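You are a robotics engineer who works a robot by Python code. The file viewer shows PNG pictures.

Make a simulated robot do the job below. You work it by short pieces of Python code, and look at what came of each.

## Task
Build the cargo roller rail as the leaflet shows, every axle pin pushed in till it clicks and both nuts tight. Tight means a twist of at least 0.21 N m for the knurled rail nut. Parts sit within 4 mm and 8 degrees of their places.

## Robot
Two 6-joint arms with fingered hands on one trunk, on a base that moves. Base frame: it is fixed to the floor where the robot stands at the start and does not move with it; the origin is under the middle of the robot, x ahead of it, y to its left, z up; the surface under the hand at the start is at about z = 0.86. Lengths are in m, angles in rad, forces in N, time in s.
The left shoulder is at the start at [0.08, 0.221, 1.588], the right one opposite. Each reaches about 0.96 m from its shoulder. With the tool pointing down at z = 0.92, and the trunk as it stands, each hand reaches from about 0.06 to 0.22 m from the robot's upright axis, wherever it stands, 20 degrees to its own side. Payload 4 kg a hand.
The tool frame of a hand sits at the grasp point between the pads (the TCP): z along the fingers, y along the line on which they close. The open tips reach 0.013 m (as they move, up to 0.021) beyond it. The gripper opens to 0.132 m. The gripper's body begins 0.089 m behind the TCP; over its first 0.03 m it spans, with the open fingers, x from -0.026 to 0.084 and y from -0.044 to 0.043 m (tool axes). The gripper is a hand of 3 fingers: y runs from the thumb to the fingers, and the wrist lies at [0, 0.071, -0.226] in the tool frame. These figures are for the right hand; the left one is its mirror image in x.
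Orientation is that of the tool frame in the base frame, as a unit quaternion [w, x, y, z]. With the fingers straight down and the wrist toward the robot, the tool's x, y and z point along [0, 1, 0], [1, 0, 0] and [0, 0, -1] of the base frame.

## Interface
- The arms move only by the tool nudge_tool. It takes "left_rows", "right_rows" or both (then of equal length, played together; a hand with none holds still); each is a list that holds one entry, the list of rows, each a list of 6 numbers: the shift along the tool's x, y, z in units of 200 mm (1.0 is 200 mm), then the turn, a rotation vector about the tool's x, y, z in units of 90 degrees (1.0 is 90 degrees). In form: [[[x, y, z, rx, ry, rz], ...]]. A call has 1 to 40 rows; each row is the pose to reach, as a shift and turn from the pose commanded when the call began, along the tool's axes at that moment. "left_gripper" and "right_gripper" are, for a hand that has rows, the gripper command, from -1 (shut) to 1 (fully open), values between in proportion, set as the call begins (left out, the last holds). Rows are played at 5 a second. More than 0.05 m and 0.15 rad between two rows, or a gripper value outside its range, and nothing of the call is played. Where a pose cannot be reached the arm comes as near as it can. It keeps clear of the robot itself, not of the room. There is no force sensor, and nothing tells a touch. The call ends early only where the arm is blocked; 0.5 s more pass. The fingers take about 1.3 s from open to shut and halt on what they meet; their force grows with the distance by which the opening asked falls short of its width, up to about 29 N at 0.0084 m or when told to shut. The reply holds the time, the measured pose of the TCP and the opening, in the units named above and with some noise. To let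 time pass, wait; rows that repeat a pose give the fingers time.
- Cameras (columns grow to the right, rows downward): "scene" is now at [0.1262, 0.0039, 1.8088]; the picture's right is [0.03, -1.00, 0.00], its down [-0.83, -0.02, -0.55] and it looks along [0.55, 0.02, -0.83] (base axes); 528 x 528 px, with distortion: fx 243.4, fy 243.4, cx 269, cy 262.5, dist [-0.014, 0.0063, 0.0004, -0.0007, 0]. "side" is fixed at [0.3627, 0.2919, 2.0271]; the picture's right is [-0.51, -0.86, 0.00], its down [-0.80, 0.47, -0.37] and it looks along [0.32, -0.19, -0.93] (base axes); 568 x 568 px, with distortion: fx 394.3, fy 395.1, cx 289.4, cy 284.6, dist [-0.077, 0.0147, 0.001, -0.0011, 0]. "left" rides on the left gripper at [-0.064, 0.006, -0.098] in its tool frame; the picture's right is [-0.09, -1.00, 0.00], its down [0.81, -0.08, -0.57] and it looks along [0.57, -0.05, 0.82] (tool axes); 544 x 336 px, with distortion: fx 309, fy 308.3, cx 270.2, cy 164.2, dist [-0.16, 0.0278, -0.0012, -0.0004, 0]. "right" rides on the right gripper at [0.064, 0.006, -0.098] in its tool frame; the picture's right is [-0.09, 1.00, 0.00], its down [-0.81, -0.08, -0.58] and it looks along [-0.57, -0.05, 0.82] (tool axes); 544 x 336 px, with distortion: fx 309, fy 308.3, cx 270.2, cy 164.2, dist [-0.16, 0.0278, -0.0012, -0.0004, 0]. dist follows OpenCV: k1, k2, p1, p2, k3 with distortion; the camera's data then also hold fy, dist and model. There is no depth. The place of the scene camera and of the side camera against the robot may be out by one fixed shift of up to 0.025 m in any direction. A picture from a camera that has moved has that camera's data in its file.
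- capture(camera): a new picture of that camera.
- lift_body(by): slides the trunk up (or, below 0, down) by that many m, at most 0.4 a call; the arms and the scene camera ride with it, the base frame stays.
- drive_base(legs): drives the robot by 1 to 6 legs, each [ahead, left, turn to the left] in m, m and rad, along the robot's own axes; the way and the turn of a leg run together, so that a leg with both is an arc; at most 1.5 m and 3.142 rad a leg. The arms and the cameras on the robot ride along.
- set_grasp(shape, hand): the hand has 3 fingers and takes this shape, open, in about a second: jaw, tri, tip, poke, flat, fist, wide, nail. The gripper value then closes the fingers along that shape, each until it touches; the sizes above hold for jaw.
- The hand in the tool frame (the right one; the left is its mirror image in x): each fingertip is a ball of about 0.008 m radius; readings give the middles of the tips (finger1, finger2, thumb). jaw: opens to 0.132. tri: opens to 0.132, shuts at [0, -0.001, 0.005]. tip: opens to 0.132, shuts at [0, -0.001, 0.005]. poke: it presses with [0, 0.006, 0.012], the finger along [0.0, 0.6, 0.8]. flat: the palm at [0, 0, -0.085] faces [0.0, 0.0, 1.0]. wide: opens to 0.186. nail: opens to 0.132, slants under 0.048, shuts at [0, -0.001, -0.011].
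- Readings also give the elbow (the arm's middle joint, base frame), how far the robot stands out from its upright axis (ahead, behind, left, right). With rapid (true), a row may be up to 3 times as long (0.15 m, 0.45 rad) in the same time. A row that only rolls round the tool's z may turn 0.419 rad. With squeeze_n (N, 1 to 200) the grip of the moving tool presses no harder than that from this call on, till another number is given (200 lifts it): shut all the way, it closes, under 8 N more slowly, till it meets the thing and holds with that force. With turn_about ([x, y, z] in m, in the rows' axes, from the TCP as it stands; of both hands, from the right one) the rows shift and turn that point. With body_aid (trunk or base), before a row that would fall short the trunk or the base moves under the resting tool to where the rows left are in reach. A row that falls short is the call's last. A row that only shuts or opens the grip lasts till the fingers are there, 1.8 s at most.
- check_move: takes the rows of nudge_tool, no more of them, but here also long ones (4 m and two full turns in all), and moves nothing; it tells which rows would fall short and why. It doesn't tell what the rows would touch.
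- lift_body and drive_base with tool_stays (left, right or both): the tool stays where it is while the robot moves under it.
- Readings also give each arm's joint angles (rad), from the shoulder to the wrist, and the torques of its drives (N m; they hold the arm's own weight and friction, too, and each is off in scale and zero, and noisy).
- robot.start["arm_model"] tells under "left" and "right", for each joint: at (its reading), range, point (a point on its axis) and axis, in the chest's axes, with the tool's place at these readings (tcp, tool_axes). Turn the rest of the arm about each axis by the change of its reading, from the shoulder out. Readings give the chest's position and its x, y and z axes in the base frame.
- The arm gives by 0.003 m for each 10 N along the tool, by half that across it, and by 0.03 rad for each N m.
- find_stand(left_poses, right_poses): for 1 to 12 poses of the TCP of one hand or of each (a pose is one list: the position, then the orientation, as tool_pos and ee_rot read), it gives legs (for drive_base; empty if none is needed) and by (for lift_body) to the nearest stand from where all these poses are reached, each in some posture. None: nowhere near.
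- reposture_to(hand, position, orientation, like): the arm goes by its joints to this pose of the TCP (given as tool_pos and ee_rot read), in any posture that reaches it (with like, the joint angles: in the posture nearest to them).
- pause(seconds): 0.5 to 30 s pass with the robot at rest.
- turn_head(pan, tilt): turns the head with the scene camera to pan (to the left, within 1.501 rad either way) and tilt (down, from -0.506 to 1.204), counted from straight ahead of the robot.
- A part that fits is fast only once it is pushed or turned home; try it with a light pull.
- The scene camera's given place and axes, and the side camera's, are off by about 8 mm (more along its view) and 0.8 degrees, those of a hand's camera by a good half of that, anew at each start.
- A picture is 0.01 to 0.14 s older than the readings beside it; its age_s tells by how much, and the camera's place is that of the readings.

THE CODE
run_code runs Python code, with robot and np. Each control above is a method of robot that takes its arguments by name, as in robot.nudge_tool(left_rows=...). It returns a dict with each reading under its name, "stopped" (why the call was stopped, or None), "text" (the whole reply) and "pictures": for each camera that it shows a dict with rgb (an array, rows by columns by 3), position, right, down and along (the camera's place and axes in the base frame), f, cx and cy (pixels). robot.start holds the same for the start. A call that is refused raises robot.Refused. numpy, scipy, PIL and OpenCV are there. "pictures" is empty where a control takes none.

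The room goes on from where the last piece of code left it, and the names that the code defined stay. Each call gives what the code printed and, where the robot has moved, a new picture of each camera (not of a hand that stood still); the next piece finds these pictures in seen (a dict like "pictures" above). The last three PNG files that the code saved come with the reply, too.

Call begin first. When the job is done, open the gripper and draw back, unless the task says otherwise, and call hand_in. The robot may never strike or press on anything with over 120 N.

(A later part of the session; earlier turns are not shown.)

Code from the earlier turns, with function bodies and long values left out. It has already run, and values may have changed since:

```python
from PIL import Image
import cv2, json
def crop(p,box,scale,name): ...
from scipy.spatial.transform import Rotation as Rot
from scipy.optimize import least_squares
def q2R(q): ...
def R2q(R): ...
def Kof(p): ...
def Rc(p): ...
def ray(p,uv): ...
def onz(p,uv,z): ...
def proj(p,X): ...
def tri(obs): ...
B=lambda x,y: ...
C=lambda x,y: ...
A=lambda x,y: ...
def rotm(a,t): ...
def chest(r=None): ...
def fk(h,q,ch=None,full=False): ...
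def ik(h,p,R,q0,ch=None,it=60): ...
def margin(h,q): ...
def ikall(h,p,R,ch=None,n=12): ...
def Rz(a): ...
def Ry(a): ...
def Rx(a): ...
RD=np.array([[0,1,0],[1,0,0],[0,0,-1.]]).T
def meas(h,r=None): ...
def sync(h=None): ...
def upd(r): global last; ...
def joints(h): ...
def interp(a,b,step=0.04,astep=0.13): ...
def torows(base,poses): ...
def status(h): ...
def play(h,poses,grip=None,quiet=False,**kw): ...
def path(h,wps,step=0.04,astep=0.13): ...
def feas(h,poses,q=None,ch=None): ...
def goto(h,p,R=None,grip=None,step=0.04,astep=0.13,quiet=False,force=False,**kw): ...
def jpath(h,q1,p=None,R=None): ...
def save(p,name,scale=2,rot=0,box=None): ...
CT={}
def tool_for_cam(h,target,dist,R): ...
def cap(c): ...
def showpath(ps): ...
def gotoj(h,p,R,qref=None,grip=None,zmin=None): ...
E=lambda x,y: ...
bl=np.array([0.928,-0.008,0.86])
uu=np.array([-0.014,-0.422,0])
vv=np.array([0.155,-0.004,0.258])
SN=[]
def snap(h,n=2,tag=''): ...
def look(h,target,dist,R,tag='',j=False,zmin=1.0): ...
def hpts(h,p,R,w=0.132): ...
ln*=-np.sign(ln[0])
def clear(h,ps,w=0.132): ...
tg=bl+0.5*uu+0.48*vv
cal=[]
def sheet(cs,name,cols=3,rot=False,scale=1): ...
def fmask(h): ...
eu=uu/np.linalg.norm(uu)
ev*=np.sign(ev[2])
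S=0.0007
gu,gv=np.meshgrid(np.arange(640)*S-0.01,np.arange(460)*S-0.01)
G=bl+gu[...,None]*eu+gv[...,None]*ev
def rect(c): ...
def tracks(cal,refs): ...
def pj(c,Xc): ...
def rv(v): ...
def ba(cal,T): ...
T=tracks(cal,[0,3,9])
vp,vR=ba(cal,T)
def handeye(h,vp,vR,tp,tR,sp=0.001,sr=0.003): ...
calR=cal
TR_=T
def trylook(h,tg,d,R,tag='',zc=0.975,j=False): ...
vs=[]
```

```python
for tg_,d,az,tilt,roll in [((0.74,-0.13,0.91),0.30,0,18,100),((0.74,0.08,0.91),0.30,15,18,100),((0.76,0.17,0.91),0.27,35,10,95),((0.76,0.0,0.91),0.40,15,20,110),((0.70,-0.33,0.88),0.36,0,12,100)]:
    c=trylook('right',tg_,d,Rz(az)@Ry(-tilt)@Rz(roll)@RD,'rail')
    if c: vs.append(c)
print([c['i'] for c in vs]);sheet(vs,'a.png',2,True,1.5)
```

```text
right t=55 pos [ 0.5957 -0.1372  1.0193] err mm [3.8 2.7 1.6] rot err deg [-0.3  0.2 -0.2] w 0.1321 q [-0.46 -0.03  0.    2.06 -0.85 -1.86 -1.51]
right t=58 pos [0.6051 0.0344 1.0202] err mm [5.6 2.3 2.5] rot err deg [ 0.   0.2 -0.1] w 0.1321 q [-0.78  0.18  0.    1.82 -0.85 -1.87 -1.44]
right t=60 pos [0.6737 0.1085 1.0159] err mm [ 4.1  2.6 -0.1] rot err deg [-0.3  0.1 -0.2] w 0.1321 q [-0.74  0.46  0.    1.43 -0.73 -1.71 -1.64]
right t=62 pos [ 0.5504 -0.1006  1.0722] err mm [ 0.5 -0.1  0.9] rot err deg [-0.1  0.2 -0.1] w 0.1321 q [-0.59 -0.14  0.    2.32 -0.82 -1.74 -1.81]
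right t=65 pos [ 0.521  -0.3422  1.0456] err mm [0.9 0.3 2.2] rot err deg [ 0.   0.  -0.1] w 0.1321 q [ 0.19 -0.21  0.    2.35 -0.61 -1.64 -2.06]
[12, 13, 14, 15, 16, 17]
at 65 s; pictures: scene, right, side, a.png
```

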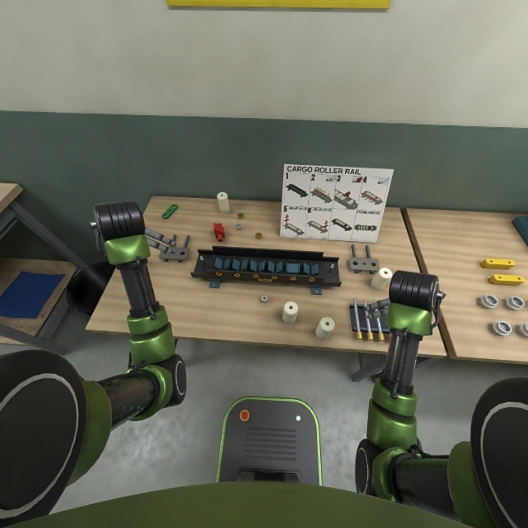

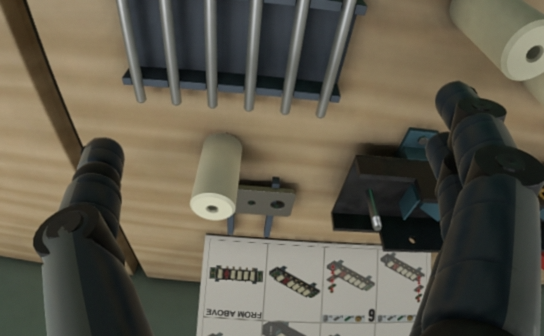

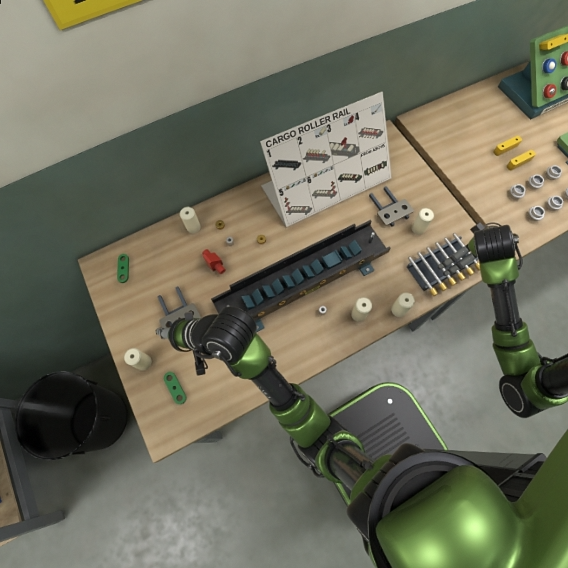

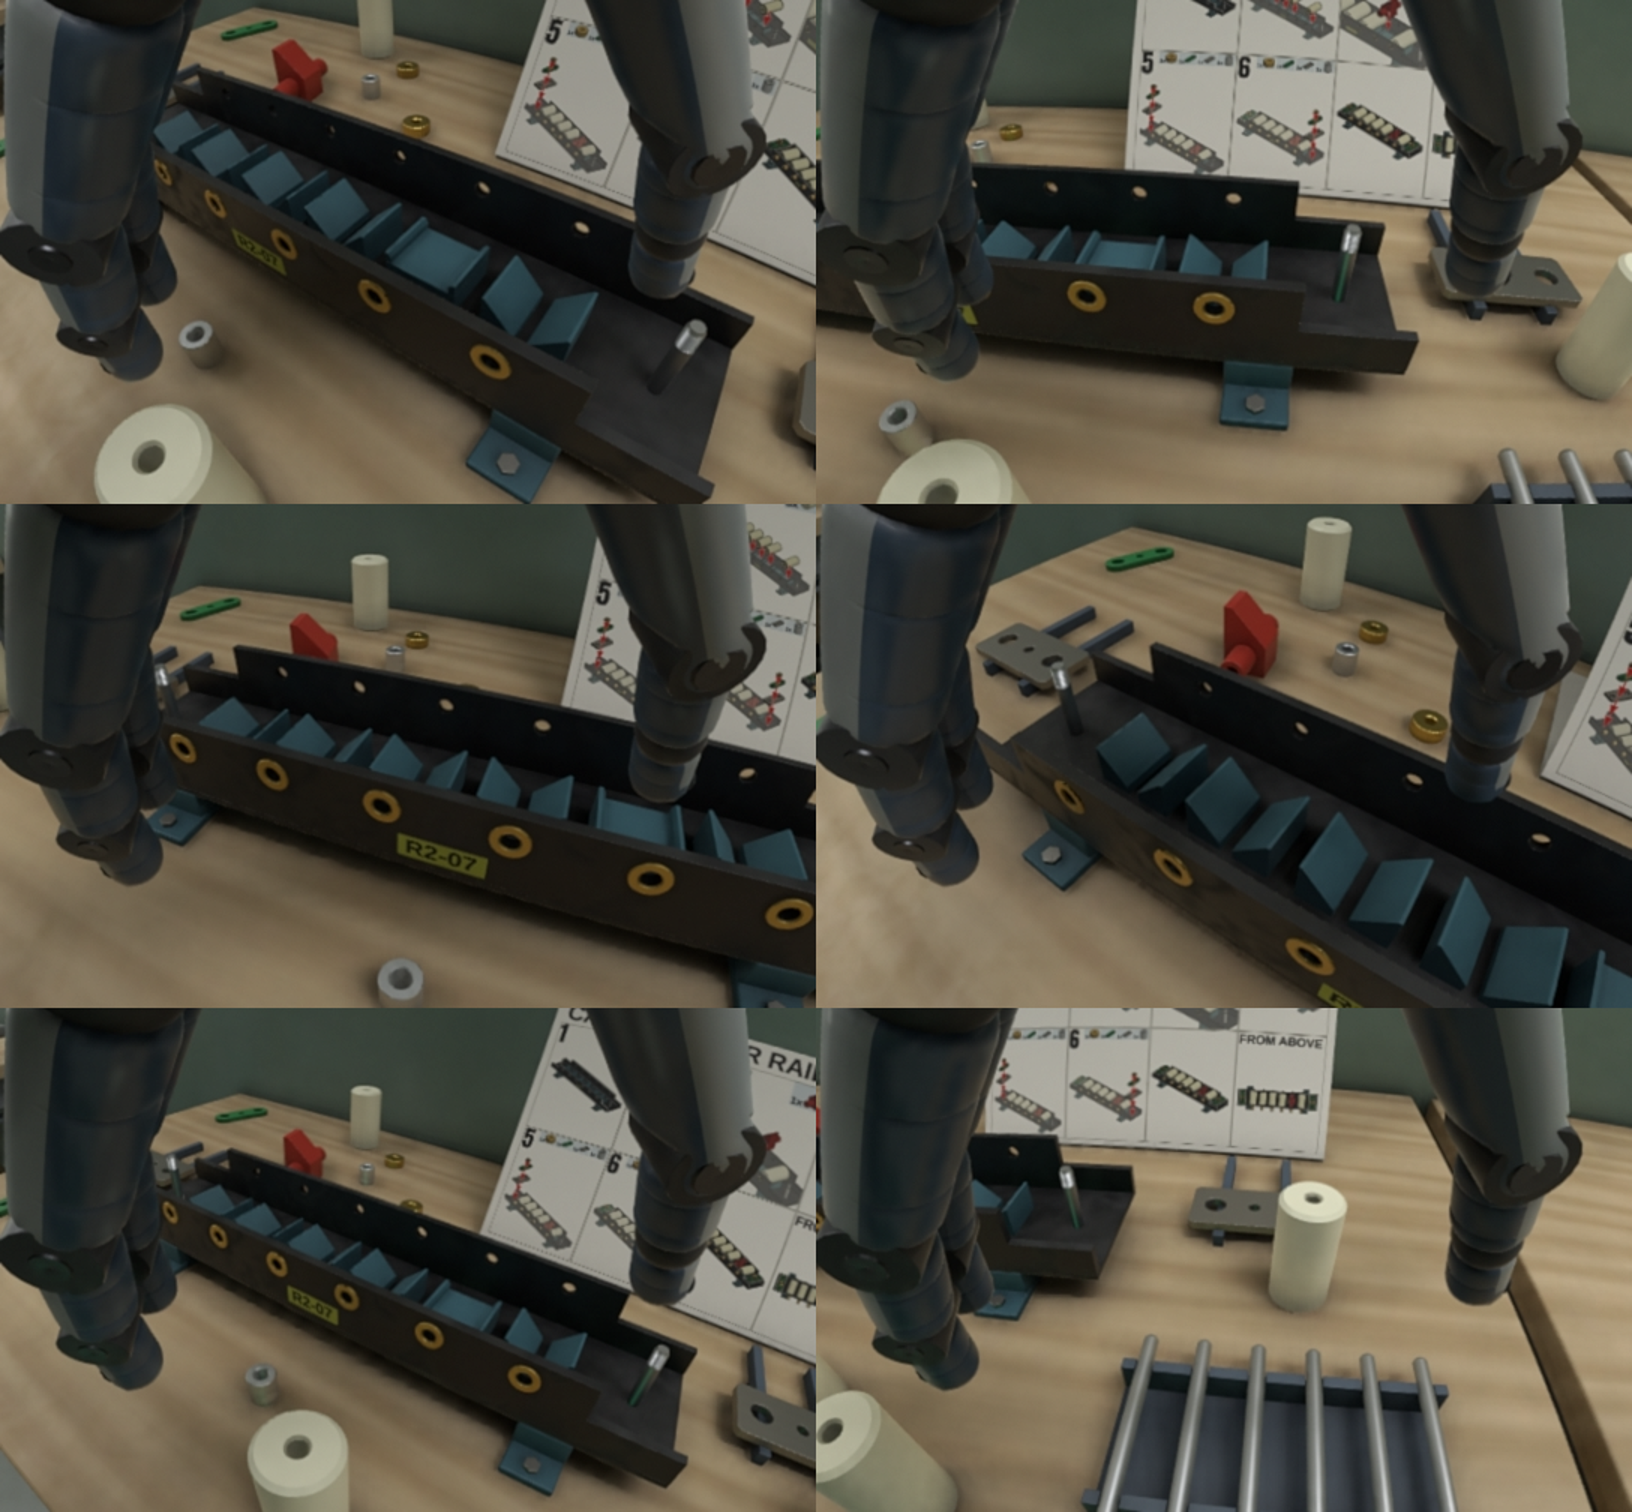

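```python
goto('right',[0.6,-0.34,1.16],Ry(-25)@Rz(100)@RD)
R=Ry(-35)@Rz(-95)@RD
p=tool_for_cam('right',(0.60,-0.35,0.88),0.33,R);print(p)
for pp in [p,np.array([0.7,-0.35,1.13])]:
  s=ikall('right',pp,R);print(s)
  for q1 in s:
    ps=jpath('right',q1,pp,R);print(len(ps),clear('right',ps));showpath(ps)
```

```text
right t=67 pos [ 0.6033 -0.3382  1.1604] err mm [3.3 1.8 0.4] rot err deg [ 0.2  0.3 -0.4] w 0.1321 q [ 0.15  0.06  0.    2.41 -0.61 -1.76 -2.08]
[ 0.6021 -0.3715  1.0922]
[array([ 0.6799,  0.0175,  0.    ,  2.1474,  1.0335, -1.9363,  1.2609]), array([ 0.6799,  0.0175,  0.    ,  2.147 , -2.1083,  1.9364, -1.8811])]
27 (np.float64(1.069), np.float64(0.335))
[ 0.6108 -0.3334  1.1585] z [ 0.4825  0.0599 -0.8739] y [-0.094   0.9954  0.0163]
[ 0.6394 -0.3196  1.1601] z [ 0.648   0.1896 -0.7377] y [0.0685 0.9501 0.3043]
[ 0.6611 -0.3172  1.1669] z [ 0.7818  0.2321 -0.5787] y [0.2046 0.7812 0.5898]
[ 0.6753 -0.326   1.1727] z [ 0.8767  0.1895 -0.4421] y [0.3028 0.4966 0.8134]
[ 0.6811 -0.343   1.1724] z [ 0.9266  0.0866 -0.3658] y [0.3533 0.1321 0.9261]
[ 0.6782 -0.3626  1.1635] z [ 0.9281 -0.0354 -0.3706] y [ 0.35   -0.2563  0.901 ]
[ 0.6668 -0.3785  1.1462] z [ 0.8817 -0.1297 -0.4536] y [ 0.292  -0.6052  0.7406]
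[ 0.6477 -0.3856  1.1241] z [ 0.7925 -0.1562 -0.5896] y [ 0.1848 -0.8597  0.4762]
[ 0.622  -0.381   1.1028] z [ 0.6692 -0.0928 -0.7373] y [ 0.0395 -0.9863  0.1599]
[ 0.6021 -0.3715  1.0922] z [ 0.5736  0.     -0.8192] y [-0.0714 -0.9962 -0.05  ]
29 (np.float64(1.069), np.float64(0.353))
[ 0.6153 -0.367   1.1747] z [ 0.4923 -0.0975 -0.865 ] y [-0.1264  0.9752 -0.1819]
[ 0.6468 -0.4362  1.2334] z [ 0.6472 -0.3624 -0.6707] y [-0.042   0.8615 -0.5061]
[ 0.6634 -0.4769  1.3023] z [ 0.7358 -0.5367 -0.413 ] y [ 0.0245  0.6305 -0.7758]
[ 0.6749 -0.4841  1.3638] z [ 0.7936 -0.588  -0.1565] y [ 0.0449  0.3132 -0.9486]
[ 0.6889 -0.4628  1.4011] z [ 0.8512 -0.5239  0.0314] y [ 0.0122 -0.0401 -0.9991]
[ 0.7061 -0.4259  1.4021] z [ 0.9177 -0.3848  0.0987] y [-0.0576 -0.3747 -0.9253]
[ 0.72   -0.3888  1.3635] z [ 0.9739 -0.226   0.0229] y [-0.1326 -0.6477 -0.7503]
[ 0.7189 -0.3641  1.2919] z [ 0.9789 -0.0962 -0.1803] y [-0.1776 -0.8371 -0.5174]
[ 0.6909 -0.3572  1.2026] z [ 0.8878 -0.0217 -0.4597] y [-0.1685 -0.9448 -0.281 ]
[ 0.6297 -0.3662  1.1165] z [ 0.6729  0.0004 -0.7398] y [-0.1028 -0.9902 -0.094 ]
[ 0.6021 -0.3715  1.0922] z [ 0.5736  0.     -0.8192] y [-0.0714 -0.9962 -0.05  ]
[array([ 0.4912,  0.2373,  0.    ,  1.9909,  0.9674, -1.8415,  1.4036]), array([ 0.4912,  0.2373,  0.    ,  1.9905, -2.1743,  1.8416, -1.7384])]
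27 (np.float64(1.106), np.float64(0.291))
[ 0.6153 -0.3317  1.1605] z [ 0.4892  0.0598 -0.8701] y [-0.0967  0.9952  0.014 ]
[ 0.6566 -0.313   1.1689] z [ 0.668   0.191  -0.7192] y [0.052  0.9521 0.3012]
[ 0.6901 -0.3061  1.1828] z [ 0.8061  0.2355 -0.5429] y [0.1693 0.7873 0.5929]
[ 0.7153 -0.3115  1.1953] z [ 0.9     0.1931 -0.3908] y [0.2501 0.5055 0.8258]
[ 0.7321 -0.3259  1.2008] z [ 0.9483  0.0877 -0.305 ] y [0.2912 0.1412 0.9462]
[ 0.7403 -0.3438  1.196 ] z [ 0.9502 -0.0384 -0.3092] y [ 0.2906 -0.2493  0.9238]
[ 0.74   -0.3588  1.1813] z [ 0.9055 -0.1364 -0.4019] y [ 0.2466 -0.6015  0.7598]
[ 0.7314 -0.3651  1.1605] z [ 0.8151 -0.1638 -0.5556] y [ 0.1595 -0.8586  0.4872]
[ 0.7149 -0.3598  1.1399] z [ 0.6825 -0.0971 -0.7244] y [ 0.0323 -0.9862  0.1626]
[ 0.7  -0.35  1.13] z [ 0.5736  0.     -0.8192] y [-0.0714 -0.9962 -0.05  ]
29 (np.float64(1.106), np.float64(0.3))
[ 0.6185 -0.3649  1.1758] z [ 0.495  -0.095  -0.8637] y [-0.1266  0.9755 -0.1799]
[ 0.6607 -0.4274  1.2383] z [ 0.6614 -0.3486 -0.6641] y [-0.0417  0.867  -0.4966]
[ 0.6884 -0.4615  1.3114] z [ 0.7627 -0.5075 -0.4009] y [ 0.0311  0.648  -0.761 ]
[ 0.7102 -0.4621  1.3774] z [ 0.8292 -0.5408 -0.1411] y [ 0.0664  0.346  -0.9359]
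[ 0.7325 -0.4345  1.4193] z [ 0.8877 -0.458   0.0468] y [ 0.0553  0.0051 -0.9985]
[ 0.7568 -0.3915  1.4249] z [ 0.9469 -0.302   0.1106] y [ 0.0064 -0.3262 -0.9453]
[ 0.7779 -0.3498  1.3908] z [ 0.9907 -0.1326  0.0295] y [-0.0576 -0.6067 -0.7928]
[ 0.7857 -0.3234  1.3233] z [ 0.9838 -0.0055 -0.179 ] y [-0.109  -0.8114 -0.5742]
[ 0.7694 -0.3203  1.2375] z [ 0.8861  0.0463 -0.4612] y [-0.1242 -0.9349 -0.3325]
[ 0.7225 -0.3397  1.1538] z [ 0.6715  0.0213 -0.7407] y [-0.0921 -0.9894 -0.112 ]
[ 0.7  -0.35  1.13] z [ 0.5736  0.     -0.8192] y [-0.0714 -0.9962 -0.05  ]
at 67 s; pictures: scene, right, side
```

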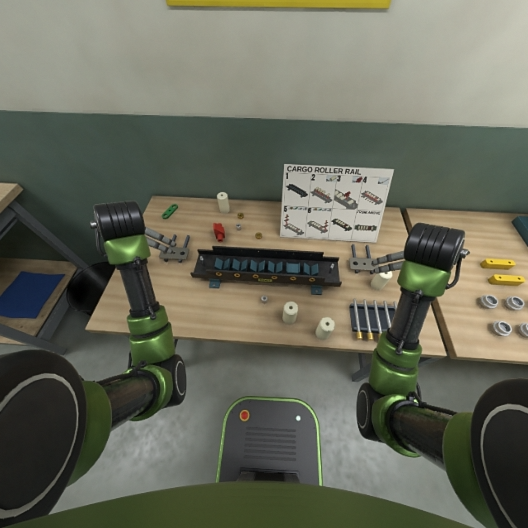

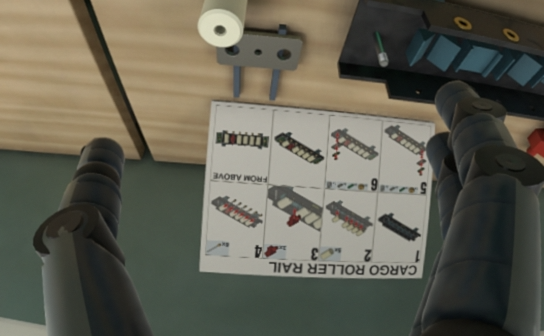

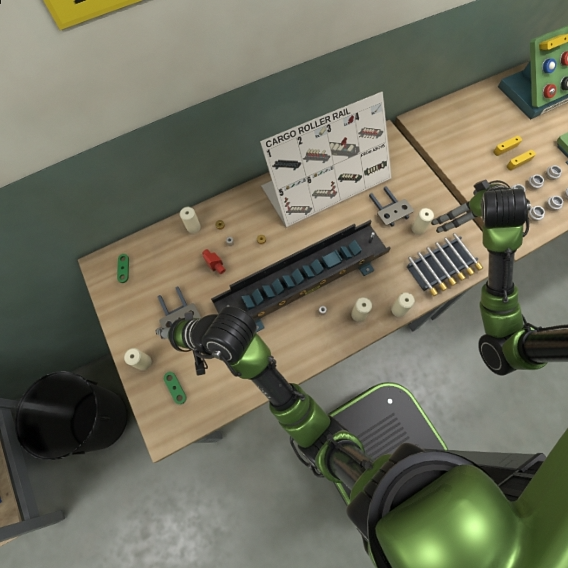

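```python
snap('right',tag='rail')
vt=[]
c=trylook('right',(0.60,-0.35,0.88),0.30,Ry(-35)@Rz(-95)@RD,'top',j=True);vt.append(c)
for tg_,d,az,tilt,roll in [((0.78,-0.30,0.88),0.28,0,35,-95),((0.75,-0.14,0.91),0.25,0,35,-100),((0.62,-0.09,0.90),0.30,10,45,-110),((0.75,0.02,0.91),0.25,10,35,-110),((0.78,0.17,0.91),0.27,20,35,-115)]:
    c=trylook('right',tg_,d,Rz(az)@Ry(-tilt)@Rz(roll)@RD,'top')
    if c: vt.append(c)
print([c['i'] for c in vt]);sheet(vt,'a.png',2,False,1.5)
```

```text
right t=73 pos [ 0.6033 -0.3681  1.0622] err mm [ 1.1  0.2 -0.2] rot err deg [-0.1 -0.1 -0.1] w 0.1321 q [ 0.67 -0.03  0.    2.1   1.   -1.88  1.18]
right t=75 pos [ 0.7834 -0.3155  1.0418] err mm [ 1.1  0.7 -0.7] rot err deg [ 0.   0.1 -0. ] w 0.1321 q [ 0.35  0.29  0.    1.64  0.87 -1.56  1.24]
right t=77 pos [ 0.7539 -0.1554  1.0405] err mm [ 2.6  4.3 -1.4] rot err deg [-0.2  0.2  0.1] w 0.1321 q [ 0.01  0.13  0.    1.84  0.72 -1.31  1.56]
right t=79 pos [ 0.5965 -0.1399  1.0748] err mm [3.5 0.8 0.7] rot err deg [-0.2  0.2  0.1] w 0.1321 q [ 0.06 -0.36  0.    2.31  0.93 -1.22  1.4 ]
right t=81 pos [ 0.7575 -0.0139  1.0378] err mm [ 4.2 -1.2 -1.4] rot err deg [-0.1  0.1 -0.3] w 0.1321 q [-0.28  0.18  0.    1.75  0.65 -1.1   1.76]
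right t=84 pos [0.7934 0.1259 1.0557] err mm [ 4.   0.1 -0.8] rot err deg [-0.2  0.  -0.1] w 0.1321 q [-0.47  0.42  0.    1.45  0.65 -0.99  1.8 ]
[19, 20, 21, 22, 23, 24]
at 84 s; pictures: scene, right, side, a.png
```

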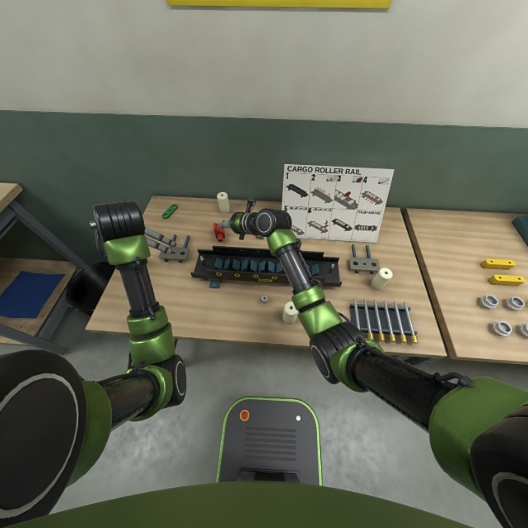

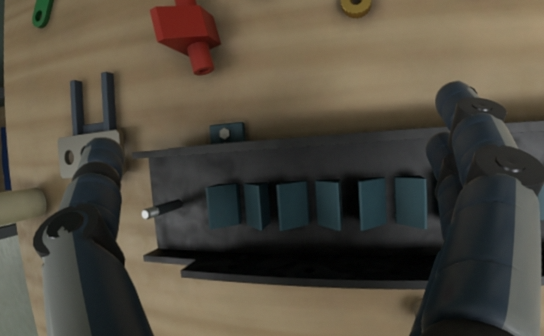

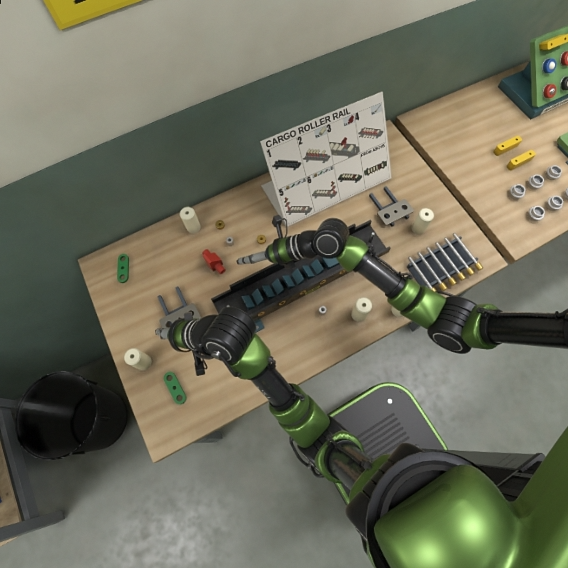

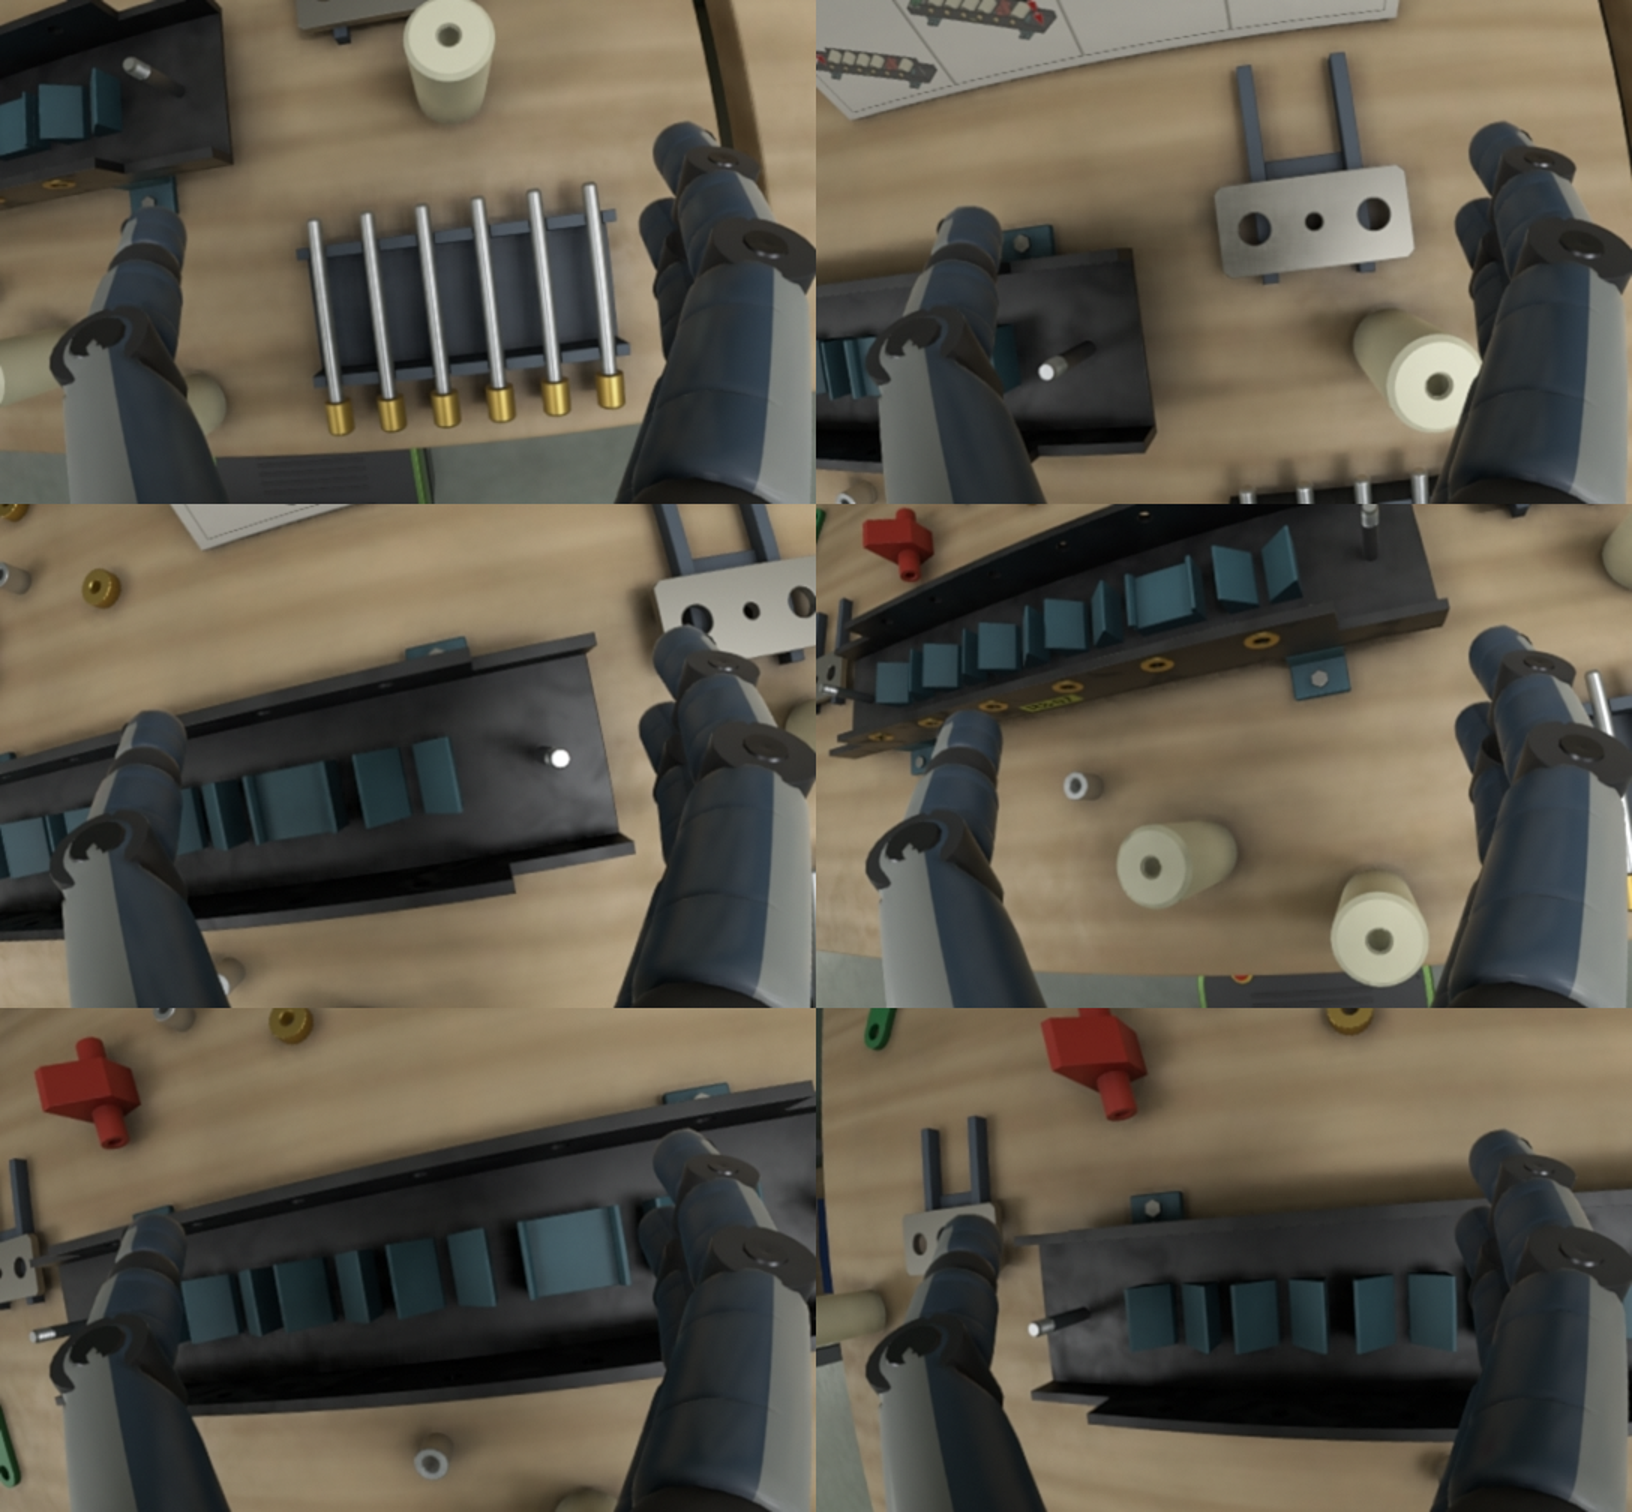

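```python
def sh(x,y,rot,scale=1.5):
    lx=(x%(544*scale)+.5)/scale-.5;ly=(y%(336*scale)+.5)/scale-.5
    return np.array([543-lx,335-ly]) if rot else np.array([lx,ly])
raw={12:dict(r6=(490,361),r5=(374,296),r4=(283,244),r3=(215,203),r2=(163,172),bR=(508,463),sR=(696,328),sp2=(196,334),C=(149,456),n2=(417,121),n1=(408,66),sp1=(371,79)),
13:dict(r6=(1214,308),r5=(1086,296),bR=(1255,403),sR=(1353,230),sp2=(897,413)),
14:dict(r1=(183,747),r2=(272,774),r3=(381,805),r4=(510,841),r5=(651,879),r6=(789,913),bL=(169,820),sp2=(400,975),sL=(161,667)),
15:dict(r1=(1069,796),r2=(1173,867),r3=(1310,957),bL=(1051,855),sL=(1058,669),n2=(1430,720),n1=(1374,628),sp1=(1346,650)),
16:dict(r1=(170,1212),r2=(219,1236),r3=(277,1263),r4=(347,1297),r5=(429,1335),r6=(524,1378),bR=(531,1465),sR=(662,1351),C=(297,1448),sp2=(261,1374)),
17:dict(sR=(1066,1169),E=(1313,1198),D=(830,1431),pR=(1254,1207),bR=(997,1301)),
19:dict(E=(449,36),sR=(131,66),r6=(59,184)),
20:dict(E=(1438,385),sR=(1046,372),pR=(1314,221)),
21:dict(sR=(560,758),pR=(751,610),n2=(96,587)),
22:dict(r6=(1262,640),r5=(1157,664),r4=(1068,687),r3=(992,706),r2=(929,722),r1=(880,736),bR=(1319,679),sp2=(1076,786),C=(1151,867),D=(1379,940)),
23:dict(sp2=(431,1463),n2=(289,1020),sL=(34,1337)),
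24:dict(sL=(1034,1330))}
OB={}
for i,d in raw.items():
    for k,xy in d.items(): OB.setdefault(k,{})[i]=sh(*xy,i<18)
# tool pose implied by the picture's camera data, using the mean mount
def mount(h):
    cs=[c for c in SN if c['h']==h]
    t=np.mean([c['meas'][1].T@(c['position']-c['meas'][0]) for c in cs],0)
    R=Rot.from_matrix([c['meas'][1].T@Rc(c) for c in cs]).mean().as_matrix()
    return t,R
CT['right']=mount('right');print(CT['right'])
def fullba(h,OB,fixmount=None,sp=0.0006,sr=0.001):
    names=list(OB);views=sorted({i for k in OB for i in OB[k]});vi={v:n for n,v in enumerate(views)}
    X0=np.array([tri([(SN[i],uv) for i,uv in OB[k].items()])[0] for k in names])
    ti=np.array([n for n,k in enumerate(names) for i in OB[k]]);ci=np.array([vi[i] for k in names for i in OB[k]]);ob=np.array([uv for k in names for uv in OB[k].values()])
    wt=np.array([1/0.5 for k in names for i in OB[k]])[:,None]
    p0=np.array([SN[i]['position'] for i in views]);R0=np.array([Rc(SN[i]) for i in views]);n=len(views)
    def un(x):
        d=x[6:6+6*n].reshape(n,6)
        return p0+R0@x[:3]+d[:,:3],rv(d[:,3:])@R0@rv(x[3:6]),X0+x[6+6*n:].reshape(-1,3),d
    def res(x):
        p,R,X,d=un(x)
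        return np.r_[((pj(SN[views[0]],np.einsum('ni,nij->nj',X[ti]-p[ci],R[ci]))-ob)*wt).ravel(),(d/np.array([sp]*3+[sr]*3)).ravel(),x[:3]/0.004,x[3:6]/0.008]
    o=least_squares(res,np.zeros(6+6*n+3*len(names)),loss='soft_l1',f_scale=2,x_scale=0.002,max_nfev=40)
    p,R,X,d=un(o.x);cov=np.linalg.inv(o.jac.T@o.jac)
    e=o.fun[:2*len(ti)].reshape(-1,2)/wt
    print('mount corr (cam axes) mm',o.x[:3]*1000,'+-',np.sqrt(np.diag(cov))[:3]*1000,'deg',np.degrees(o.x[3:6]),'px',np.sqrt((e**2).mean()),'pose dev',d.std(0))
    for n_,k in enumerate(names):
        if not k.startswith('_'): print(k,X[n_],'maxres %.1f'%np.abs(e[ti==n_]).max())
    return o.x[:6],dict(zip(names,X)),{v:(p[vi[v]],R[vi[v]]) for v in views}
OB2=dict(OB)
for n,t in enumerate(TR_[::4]): OB2['_l%d'%n]={calR[i]['i']:uv for i,uv in t[1].items()}
mc,PT,VP=fullba('right',OB2)
print('true mount t',CT['right'][0]+CT['right'][1]@mc[:3])
```

```text
(array([ 0.0639,  0.006 , -0.0972]), array([[-0.0923, -0.8145, -0.5728],
       [ 0.9957, -0.0756, -0.053 ],
       [-0.0001, -0.5752,  0.818 ]]))
mount corr (cam axes) mm [-1.1066  3.814  -6.0245] +- [0.368  0.6166 1.2639] deg [ 0.091  -0.1373  0.4295] px 1.4547255578639464 pose dev [0.0005 0.0005 0.0005 0.0004 0.0003 0.0007]
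r6 [ 0.6751 -0.1299  0.9329] maxres 0.5
r5 [ 0.6767 -0.0619  0.9334] maxres 0.5
r4 [0.6785 0.006  0.9339] maxres 0.5
r3 [0.6808 0.074  0.9344] maxres 0.4
r2 [0.6836 0.1421 0.9339] maxres 1.4
bR [ 0.6617 -0.1553  0.8708] maxres 0.4
sR [ 0.7308 -0.2068  0.9493] maxres 0.6
sp2 [0.6188 0.0407 0.886 ] maxres 0.9
C [ 0.5541 -0.0511  0.9547] maxres 0.4
n2 [0.9283 0.0809 0.874 ] maxres 1.1
n1 [1.0513 0.1751 0.8719] maxres 0.2
sp1 [0.9757 0.1771 0.8818] maxres 0.2
r1 [0.6861 0.2105 0.9339] maxres 0.4
bL [0.6754 0.2385 0.8694] maxres 0.5
sL [0.7467 0.2822 0.9501] maxres 0.7
E [ 0.7014 -0.3919  0.9542] maxres 0.2
D [ 0.504  -0.1661  0.9542] maxres 0.0
pR [ 0.7864 -0.3539  0.8821] maxres 0.2
true mount t [ 0.0643  0.0049 -0.1043]
at 84 s; pictures: none, as the robot has not moved
```

```python
def corr(c,m=None):
    m=MC[c['h']] if m is None else m
    R=Rc(c);d=dict(c);d['position']=np.array(c['position'])+R@m[:3];R=R@rv(m[3:6]);d['right'],d['down'],d['along']=R.T
    return d
def withpose(c,p,R):
    d=dict(c);d['position']=p;d['right'],d['down'],d['along']=R.T;return d
def onplane(c,uv,P,n):
    d=ray(c,uv);o=np.array(c['position']);t=((np.array(P)-o)@n)/(d@n)
    return o+d*(t[:,None] if d.ndim>1 else t)
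from scipy.ndimage import map_coordinates,gaussian_filter
def yellow(rgb):
    f=rgb.astype(float);return f[...,0]+0.3*f[...,1]-1.3*f[...,2]
def circfit(c,P,n,r0,r1,feat,sign=-1,N=48,dbg=False):
    # strongest radial edge of given sign round P in the plane (P,n)
    n=np.array(n,float);a=np.cross(n,[0,0,1.]) if abs(n[2])<.9 else np.array([1.,0,0]);a-=n*(a@n);a/=np.linalg.norm(a);b=np.cross(n,a)
    F=feat(c['rgb']);P=np.array(P,float)
    for it in range(3):
        th=np.arange(N)*2*np.pi/N;rr=np.linspace(r0,r1,41);D=np.cos(th)[:,None]*a+np.sin(th)[:,None]*b
        uv=proj(c,(P+rr[None,:,None]*D[:,None,:]).reshape(-1,3))
        v=map_coordinates(F,[uv[:,1],uv[:,0]],order=3,mode='nearest').reshape(N,41)
        g=sign*np.gradient(gaussian_filter(v,(0,1.0),mode='nearest'),axis=1);k=g[:,1:-1].argmax(1)+1;gm=g[np.arange(N),k];r=rr[k]
        ok=gm>0.3*np.median(gm);xy=np.c_[r*np.cos(th),r*np.sin(th)][ok]
        o=least_squares(lambda x:(np.hypot(*(xy-x[:2]).T)-x[2])*1000,[0,0,np.median(r)],loss='cauchy',f_scale=0.25,x_scale=0.001)
        P=P+o.x[0]*a+o.x[1]*b
    return P,o.x[2],np.median(np.abs(o.fun))
V={i:withpose(SN[i],*VP[i]) for i in VP}
nrm=np.array([-1,0.033,0]);nrm/=np.linalg.norm(nrm)
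for k in ['r1','r2','r3','r4','r5','r6']:
    for i in OB[k]:
        P=onplane(V[i],OB[k][i],PT[k],nrm);P,r,e=circfit(V[i],P,nrm,0.007,0.014,yellow)
        uv=proj(V[i],P)[0];print(k,i,np.round(uv-OB[k][i],1),'r %.1f e %.2f'%(r*1000,e))
        if e<0.3: OB[k][i]=uv
del OB['r2'][12]
OB2=dict(OB)
for n,t in enumerate(TR_[::3]):
    ob={calR[i]['i']:uv for i,uv in t[1].items()}
    for it in range(8):
        X,e=tri([(V[i],uv) for i,uv in ob.items()]);e=np.abs(np.array(e)).max(1)
        if e.max()<0.6 or len(ob)<4: break
        del ob[list(ob)[e.argmax()]]
    if len(ob)>=4 and e.max()<0.6: OB2['_l%d'%n]=ob
mc,PT,VP=fullba('right',OB2)
MC={'right':mc};V={i:withpose(SN[i],*VP[i]) for i in VP}
print('true mount t',CT['right'][0]+CT['right'][1]@mc[:3])
```

```text
r1 14 [ 0.4 -0.7] r 10.8 e 0.32
r1 15 [ 0.5 -0.7] r 11.1 e 0.49
r1 16 [ 0.1 -0.1] r 11.8 e 0.81
r1 22 [ 1.  -0.1] r 11.0 e 0.86
r2 12 [-0.4 -1.3] r 12.6 e 0.74
r2 14 [ 0.3 -0.4] r 10.8 e 0.11
r2 15 [ 1.1 -0.4] r 10.8 e 0.50
r2 16 [1.  0.2] r 11.3 e 0.38
r2 22 [1.9 0.4] r 11.6 e 1.21
r3 12 [-0.2 -0.6] r 11.0 e 0.76
r3 14 [ 0.  -0.9] r 10.6 e 0.19
r3 15 [ 0.4 -0.1] r 10.7 e 0.37
r3 16 [ 0.6 -0.9] r 11.1 e 0.50
r3 22 [0.3 0.3] r 12.5 e 1.09
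r4 12 [-0.6 -0.6] r 11.1 e 0.53
r4 14 [ 0.3 -0.6] r 10.6 e 0.09
r4 16 [ 0.7 -0. ] r 10.8 e 0.22
r4 22 [-0.3 -0.2] r 11.7 e 1.16
r5 12 [ 0.4 -0.4] r 10.9 e 0.31
r5 13 [ 0.  -0.2] r 10.7 e 0.24
r5 14 [ 0.5 -0. ] r 10.6 e 0.10
r5 16 [ 0.2 -0.3] r 10.9 e 0.30
r5 22 [-0.5  0.8] r 11.0 e 0.89
r6 12 [ 0.2 -1. ] r 10.8 e 0.29
r6 13 [ 0.4 -0.2] r 10.8 e 0.09
r6 14 [ 0.  -0.9] r 10.7 e 0.14
r6 16 [ 0.1 -0.7] r 10.7 e 0.19
r6 19 [ 0.1 -0.2] r 10.9 e 0.89
r6 22 [-0.1  0.5] r 11.2 e 0.69
mount corr (cam axes) mm [-1.1418  3.9262 -5.8779] +- [0.3675 0.61   1.2561] deg [ 0.1199 -0.1299  0.4133] px 0.12568478232958416 pose dev [0.0005 0.0005 0.0005 0.0004 0.0003 0.0009]
r6 [ 0.6749 -0.1299  0.9326] maxres 0.6
r5 [ 0.677  -0.0617  0.9329] maxres 0.5
r4 [0.6786 0.0063 0.9334] maxres 0.4
r3 [0.6809 0.074  0.934 ] maxres 0.6
r2 [0.6836 0.1422 0.9337] maxres 1.3
bR [ 0.6618 -0.1554  0.8708] maxres 0.5
sR [ 0.7309 -0.2067  0.9492] maxres 0.6
sp2 [0.6189 0.0407 0.8858] maxres 1.2
C [ 0.5542 -0.0512  0.9547] maxres 0.4
n2 [0.9284 0.0811 0.8737] maxres 1.0
n1 [1.0513 0.1753 0.8715] maxres 0.2
sp1 [0.9757 0.1773 0.8815] maxres 0.2
r1 [0.686  0.2104 0.934 ] maxres 0.3
bL [0.6752 0.238  0.8699] maxres 0.5
sL [0.7466 0.2821 0.95  ] maxres 0.8
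E [ 0.7014 -0.3919  0.9542] maxres 0.1
D [ 0.5041 -0.166   0.9542] maxres 0.0
pR [ 0.7864 -0.3539  0.882 ] maxres 0.2
true mount t [ 0.0641  0.0048 -0.1042]
at 84 s; pictures: none, as the robot has not moved
```

```python
from PIL import ImageDraw
ang=np.arctan2(PT['sL'][0]-PT['sR'][0],PT['sL'][1]-PT['sR'][1])
RR=Rz(-np.degrees(ang));RO=np.r_[(PT['sL'][:2]+PT['sR'][:2])/2,0]
W=lambda x,y,z:RO+RR@np.array([x,y,z],float)
Lc=lambda X:(np.array(X)-RO)@RR
print(np.degrees(ang),RO);
for k in PT:
    if k[0]!='_':print(k,Lc(PT[k]))
def t3(d,name=''):
    X,e=tri([(V[i],sh(*xy,i<18)) for i,xy in d.items()]);print(name,X,'rail',Lc(X),np.abs(e).max());return X
t3({12:(590,378),13:(1303,289),21:(514,892)},'near wall top outer right')
t3({13:(1298,185),16:(628,1296),17:(1058,1139)},'far wall top inner right')
t3({12:(712,487),13:(1418,338),21:(634,853),22:(1448,606)},'near low wall outer right')
t3({12:(753,322),13:(1383,226),17:(1133,1169),21:(596,641)},'far low wall inner right')
t3({12:(582,228),13:(1233,198),14:(747,772),16:(569,1287)},'f6')
t3({12:(598,293),13:(1268,241),21:(447,738),22:(1287,527)},'V6 far right top')
t3({12:(489,249),13:(1165,238),21:(326,761),22:(1192,557)},'pawl seat far right top')
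t3({12:(654,390),13:(1338,299),20:(1090,346),22:(1369,557)},'stud base')
def over(c,lines,name,box=None,scale=3,rot=0,pts=[]):
    box=box or (0,0,c['rgb'].shape[1],c['rgb'].shape[0])
    im=Image.fromarray(c['rgb']).crop(box);im=im.point(lambda v:255*(v/255)**0.7);im=im.resize((int(im.width*scale),int(im.height*scale)),Image.BICUBIC);d=ImageDraw.Draw(im)
    tr=lambda uv:[((u-box[0]+.5)*scale-.5,(v-box[1]+.5)*scale-.5) for u,v in uv]
    for L in lines:
        L=np.array(L);L=np.vstack([np.linspace(a,b,8 if np.linalg.norm(a-b)>0.01 else 2) for a,b in zip(L,L[1:])])
        if (((L-c['position'])@np.array(c['along']))<0.02).any(): continue
        d.line(tr(proj(c,L)),fill=(0,255,255),width=1)
    for P in pts:
        x,y=tr(proj(c,P))[0];d.line([x-5,y,x+5,y],fill=(255,0,255));d.line([x,y-5,x,y+5],fill=(255,0,255))
    if rot: im=im.rotate(180)
    if name: im.save(name)
    return im
def circ(P,n,r,N=32):
    n=np.array(n,float);n/=np.linalg.norm(n);a=np.cross(n,[0.3,0.5,0.8]);a/=np.linalg.norm(a);b=np.cross(n,a);t=np.linspace(0,2*np.pi,N+1)[:,None]
    return np.array(P)+r*(np.cos(t)*a+np.sin(t)*b)
white=lambda rgb:rgb.astype(float).mean(2)
for k,i in(('C',22),('D',22),('E',20),('E',19),('C',16)):
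    P,r,e=circfit(V[i],PT[k],[0,0,1],0.003,0.009,white,1);P2,r2,e2=circfit(V[i],PT[k]-[0,0,0.002],[0,0,1],0.017,0.025,white,-1);print(k,i,P,r,e,P2,r2,e2)
over(V[13],[],'a.png',(130,30,450,260),4,1);over(V[19],[],'b.png',(180,100,440,300),5)
```

```text
1.8497978393268546 [0.7387 0.0377 0.    ]
r6 [-0.0584 -0.1696  0.9326]
r5 [-0.0585 -0.1013  0.9329]
r4 [-0.0591 -0.0333  0.9334]
r3 [-0.059   0.0345  0.934 ]
r2 [-0.0585  0.1027  0.9337]
bR [-0.0707 -0.1954  0.8708]
sR [ 0.     -0.2445  0.9492]
sp2 [-0.1199 -0.0008  0.8858]
C [-0.1816 -0.0948  0.9547]
n2 [0.1882 0.0495 0.8737]
n1 [0.308  0.1476 0.8715]
sp1 [0.2324 0.1472 0.8815]
r1 [-0.0583  0.1709  0.934 ]
bL [-0.07    0.1982  0.8699]
sL [0.     0.2445 0.95  ]
E [-0.0234 -0.4305  0.9542]
D [-0.228  -0.2112  0.9542]
pR [ 0.0603 -0.3898  0.882 ]
near wall top outer right [ 0.676  -0.1731  0.951 ] rail [-0.0559 -0.2127  0.951 ] 4.2
far wall top inner right [ 0.7894 -0.1783  0.944 ] rail [ 0.0576 -0.2142  0.944 ] 1.1
near low wall outer right [ 0.6732 -0.2385  0.9229] rail [-0.0566 -0.2781  0.9229] 2.8
far low wall inner right [ 0.7839 -0.2437  0.919 ] rail [ 0.0542 -0.2798  0.919 ] 1.2
f6 [ 0.7883 -0.1336  0.9327] rail [ 0.055  -0.1696  0.9327] 0.9
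V6 far right top [ 0.7515 -0.1582  0.923 ] rail [ 0.019  -0.1954  0.923 ] 0.9
pawl seat far right top [ 0.7541 -0.0901  0.9182] rail [ 0.0195 -0.1272  0.9182] 0.5
stud base [ 0.7316 -0.2072  0.8927] rail [ 0.0007 -0.245   0.8927] 1.3
C 22 [ 0.554  -0.0509  0.9547] 0.006470561962547708 0.033205272351844325 [ 0.5543 -0.0517  0.9527] 0.0234475241741326 0.2738289377119535
D 22 [ 0.5036 -0.1659  0.9542] 0.0066533281882618376 0.08432269681090321 [ 0.5039 -0.1659  0.9522] 0.02362765139001898 0.034494856012170366
E 20 [ 0.7008 -0.3924  0.9542] 0.006523571072465344 0.08412449723820296 [ 0.7008 -0.3943  0.9522] 0.02201506613557576 0.7352196217871119
E 19 [ 0.7024 -0.3918  0.9542] 0.006464533399333601 0.13211277376609176 [ 0.7019 -0.3915  0.9522] 0.023578903215899283 0.02662626435912148
C 16 [ 0.5547 -0.0509  0.9547] 0.006601406998159777 0.07472645830878002 [ 0.5542 -0.0514  0.9527] 0.023539971672163984 0.06894999400420578
at 84 s; pictures: a.png, b.png
```

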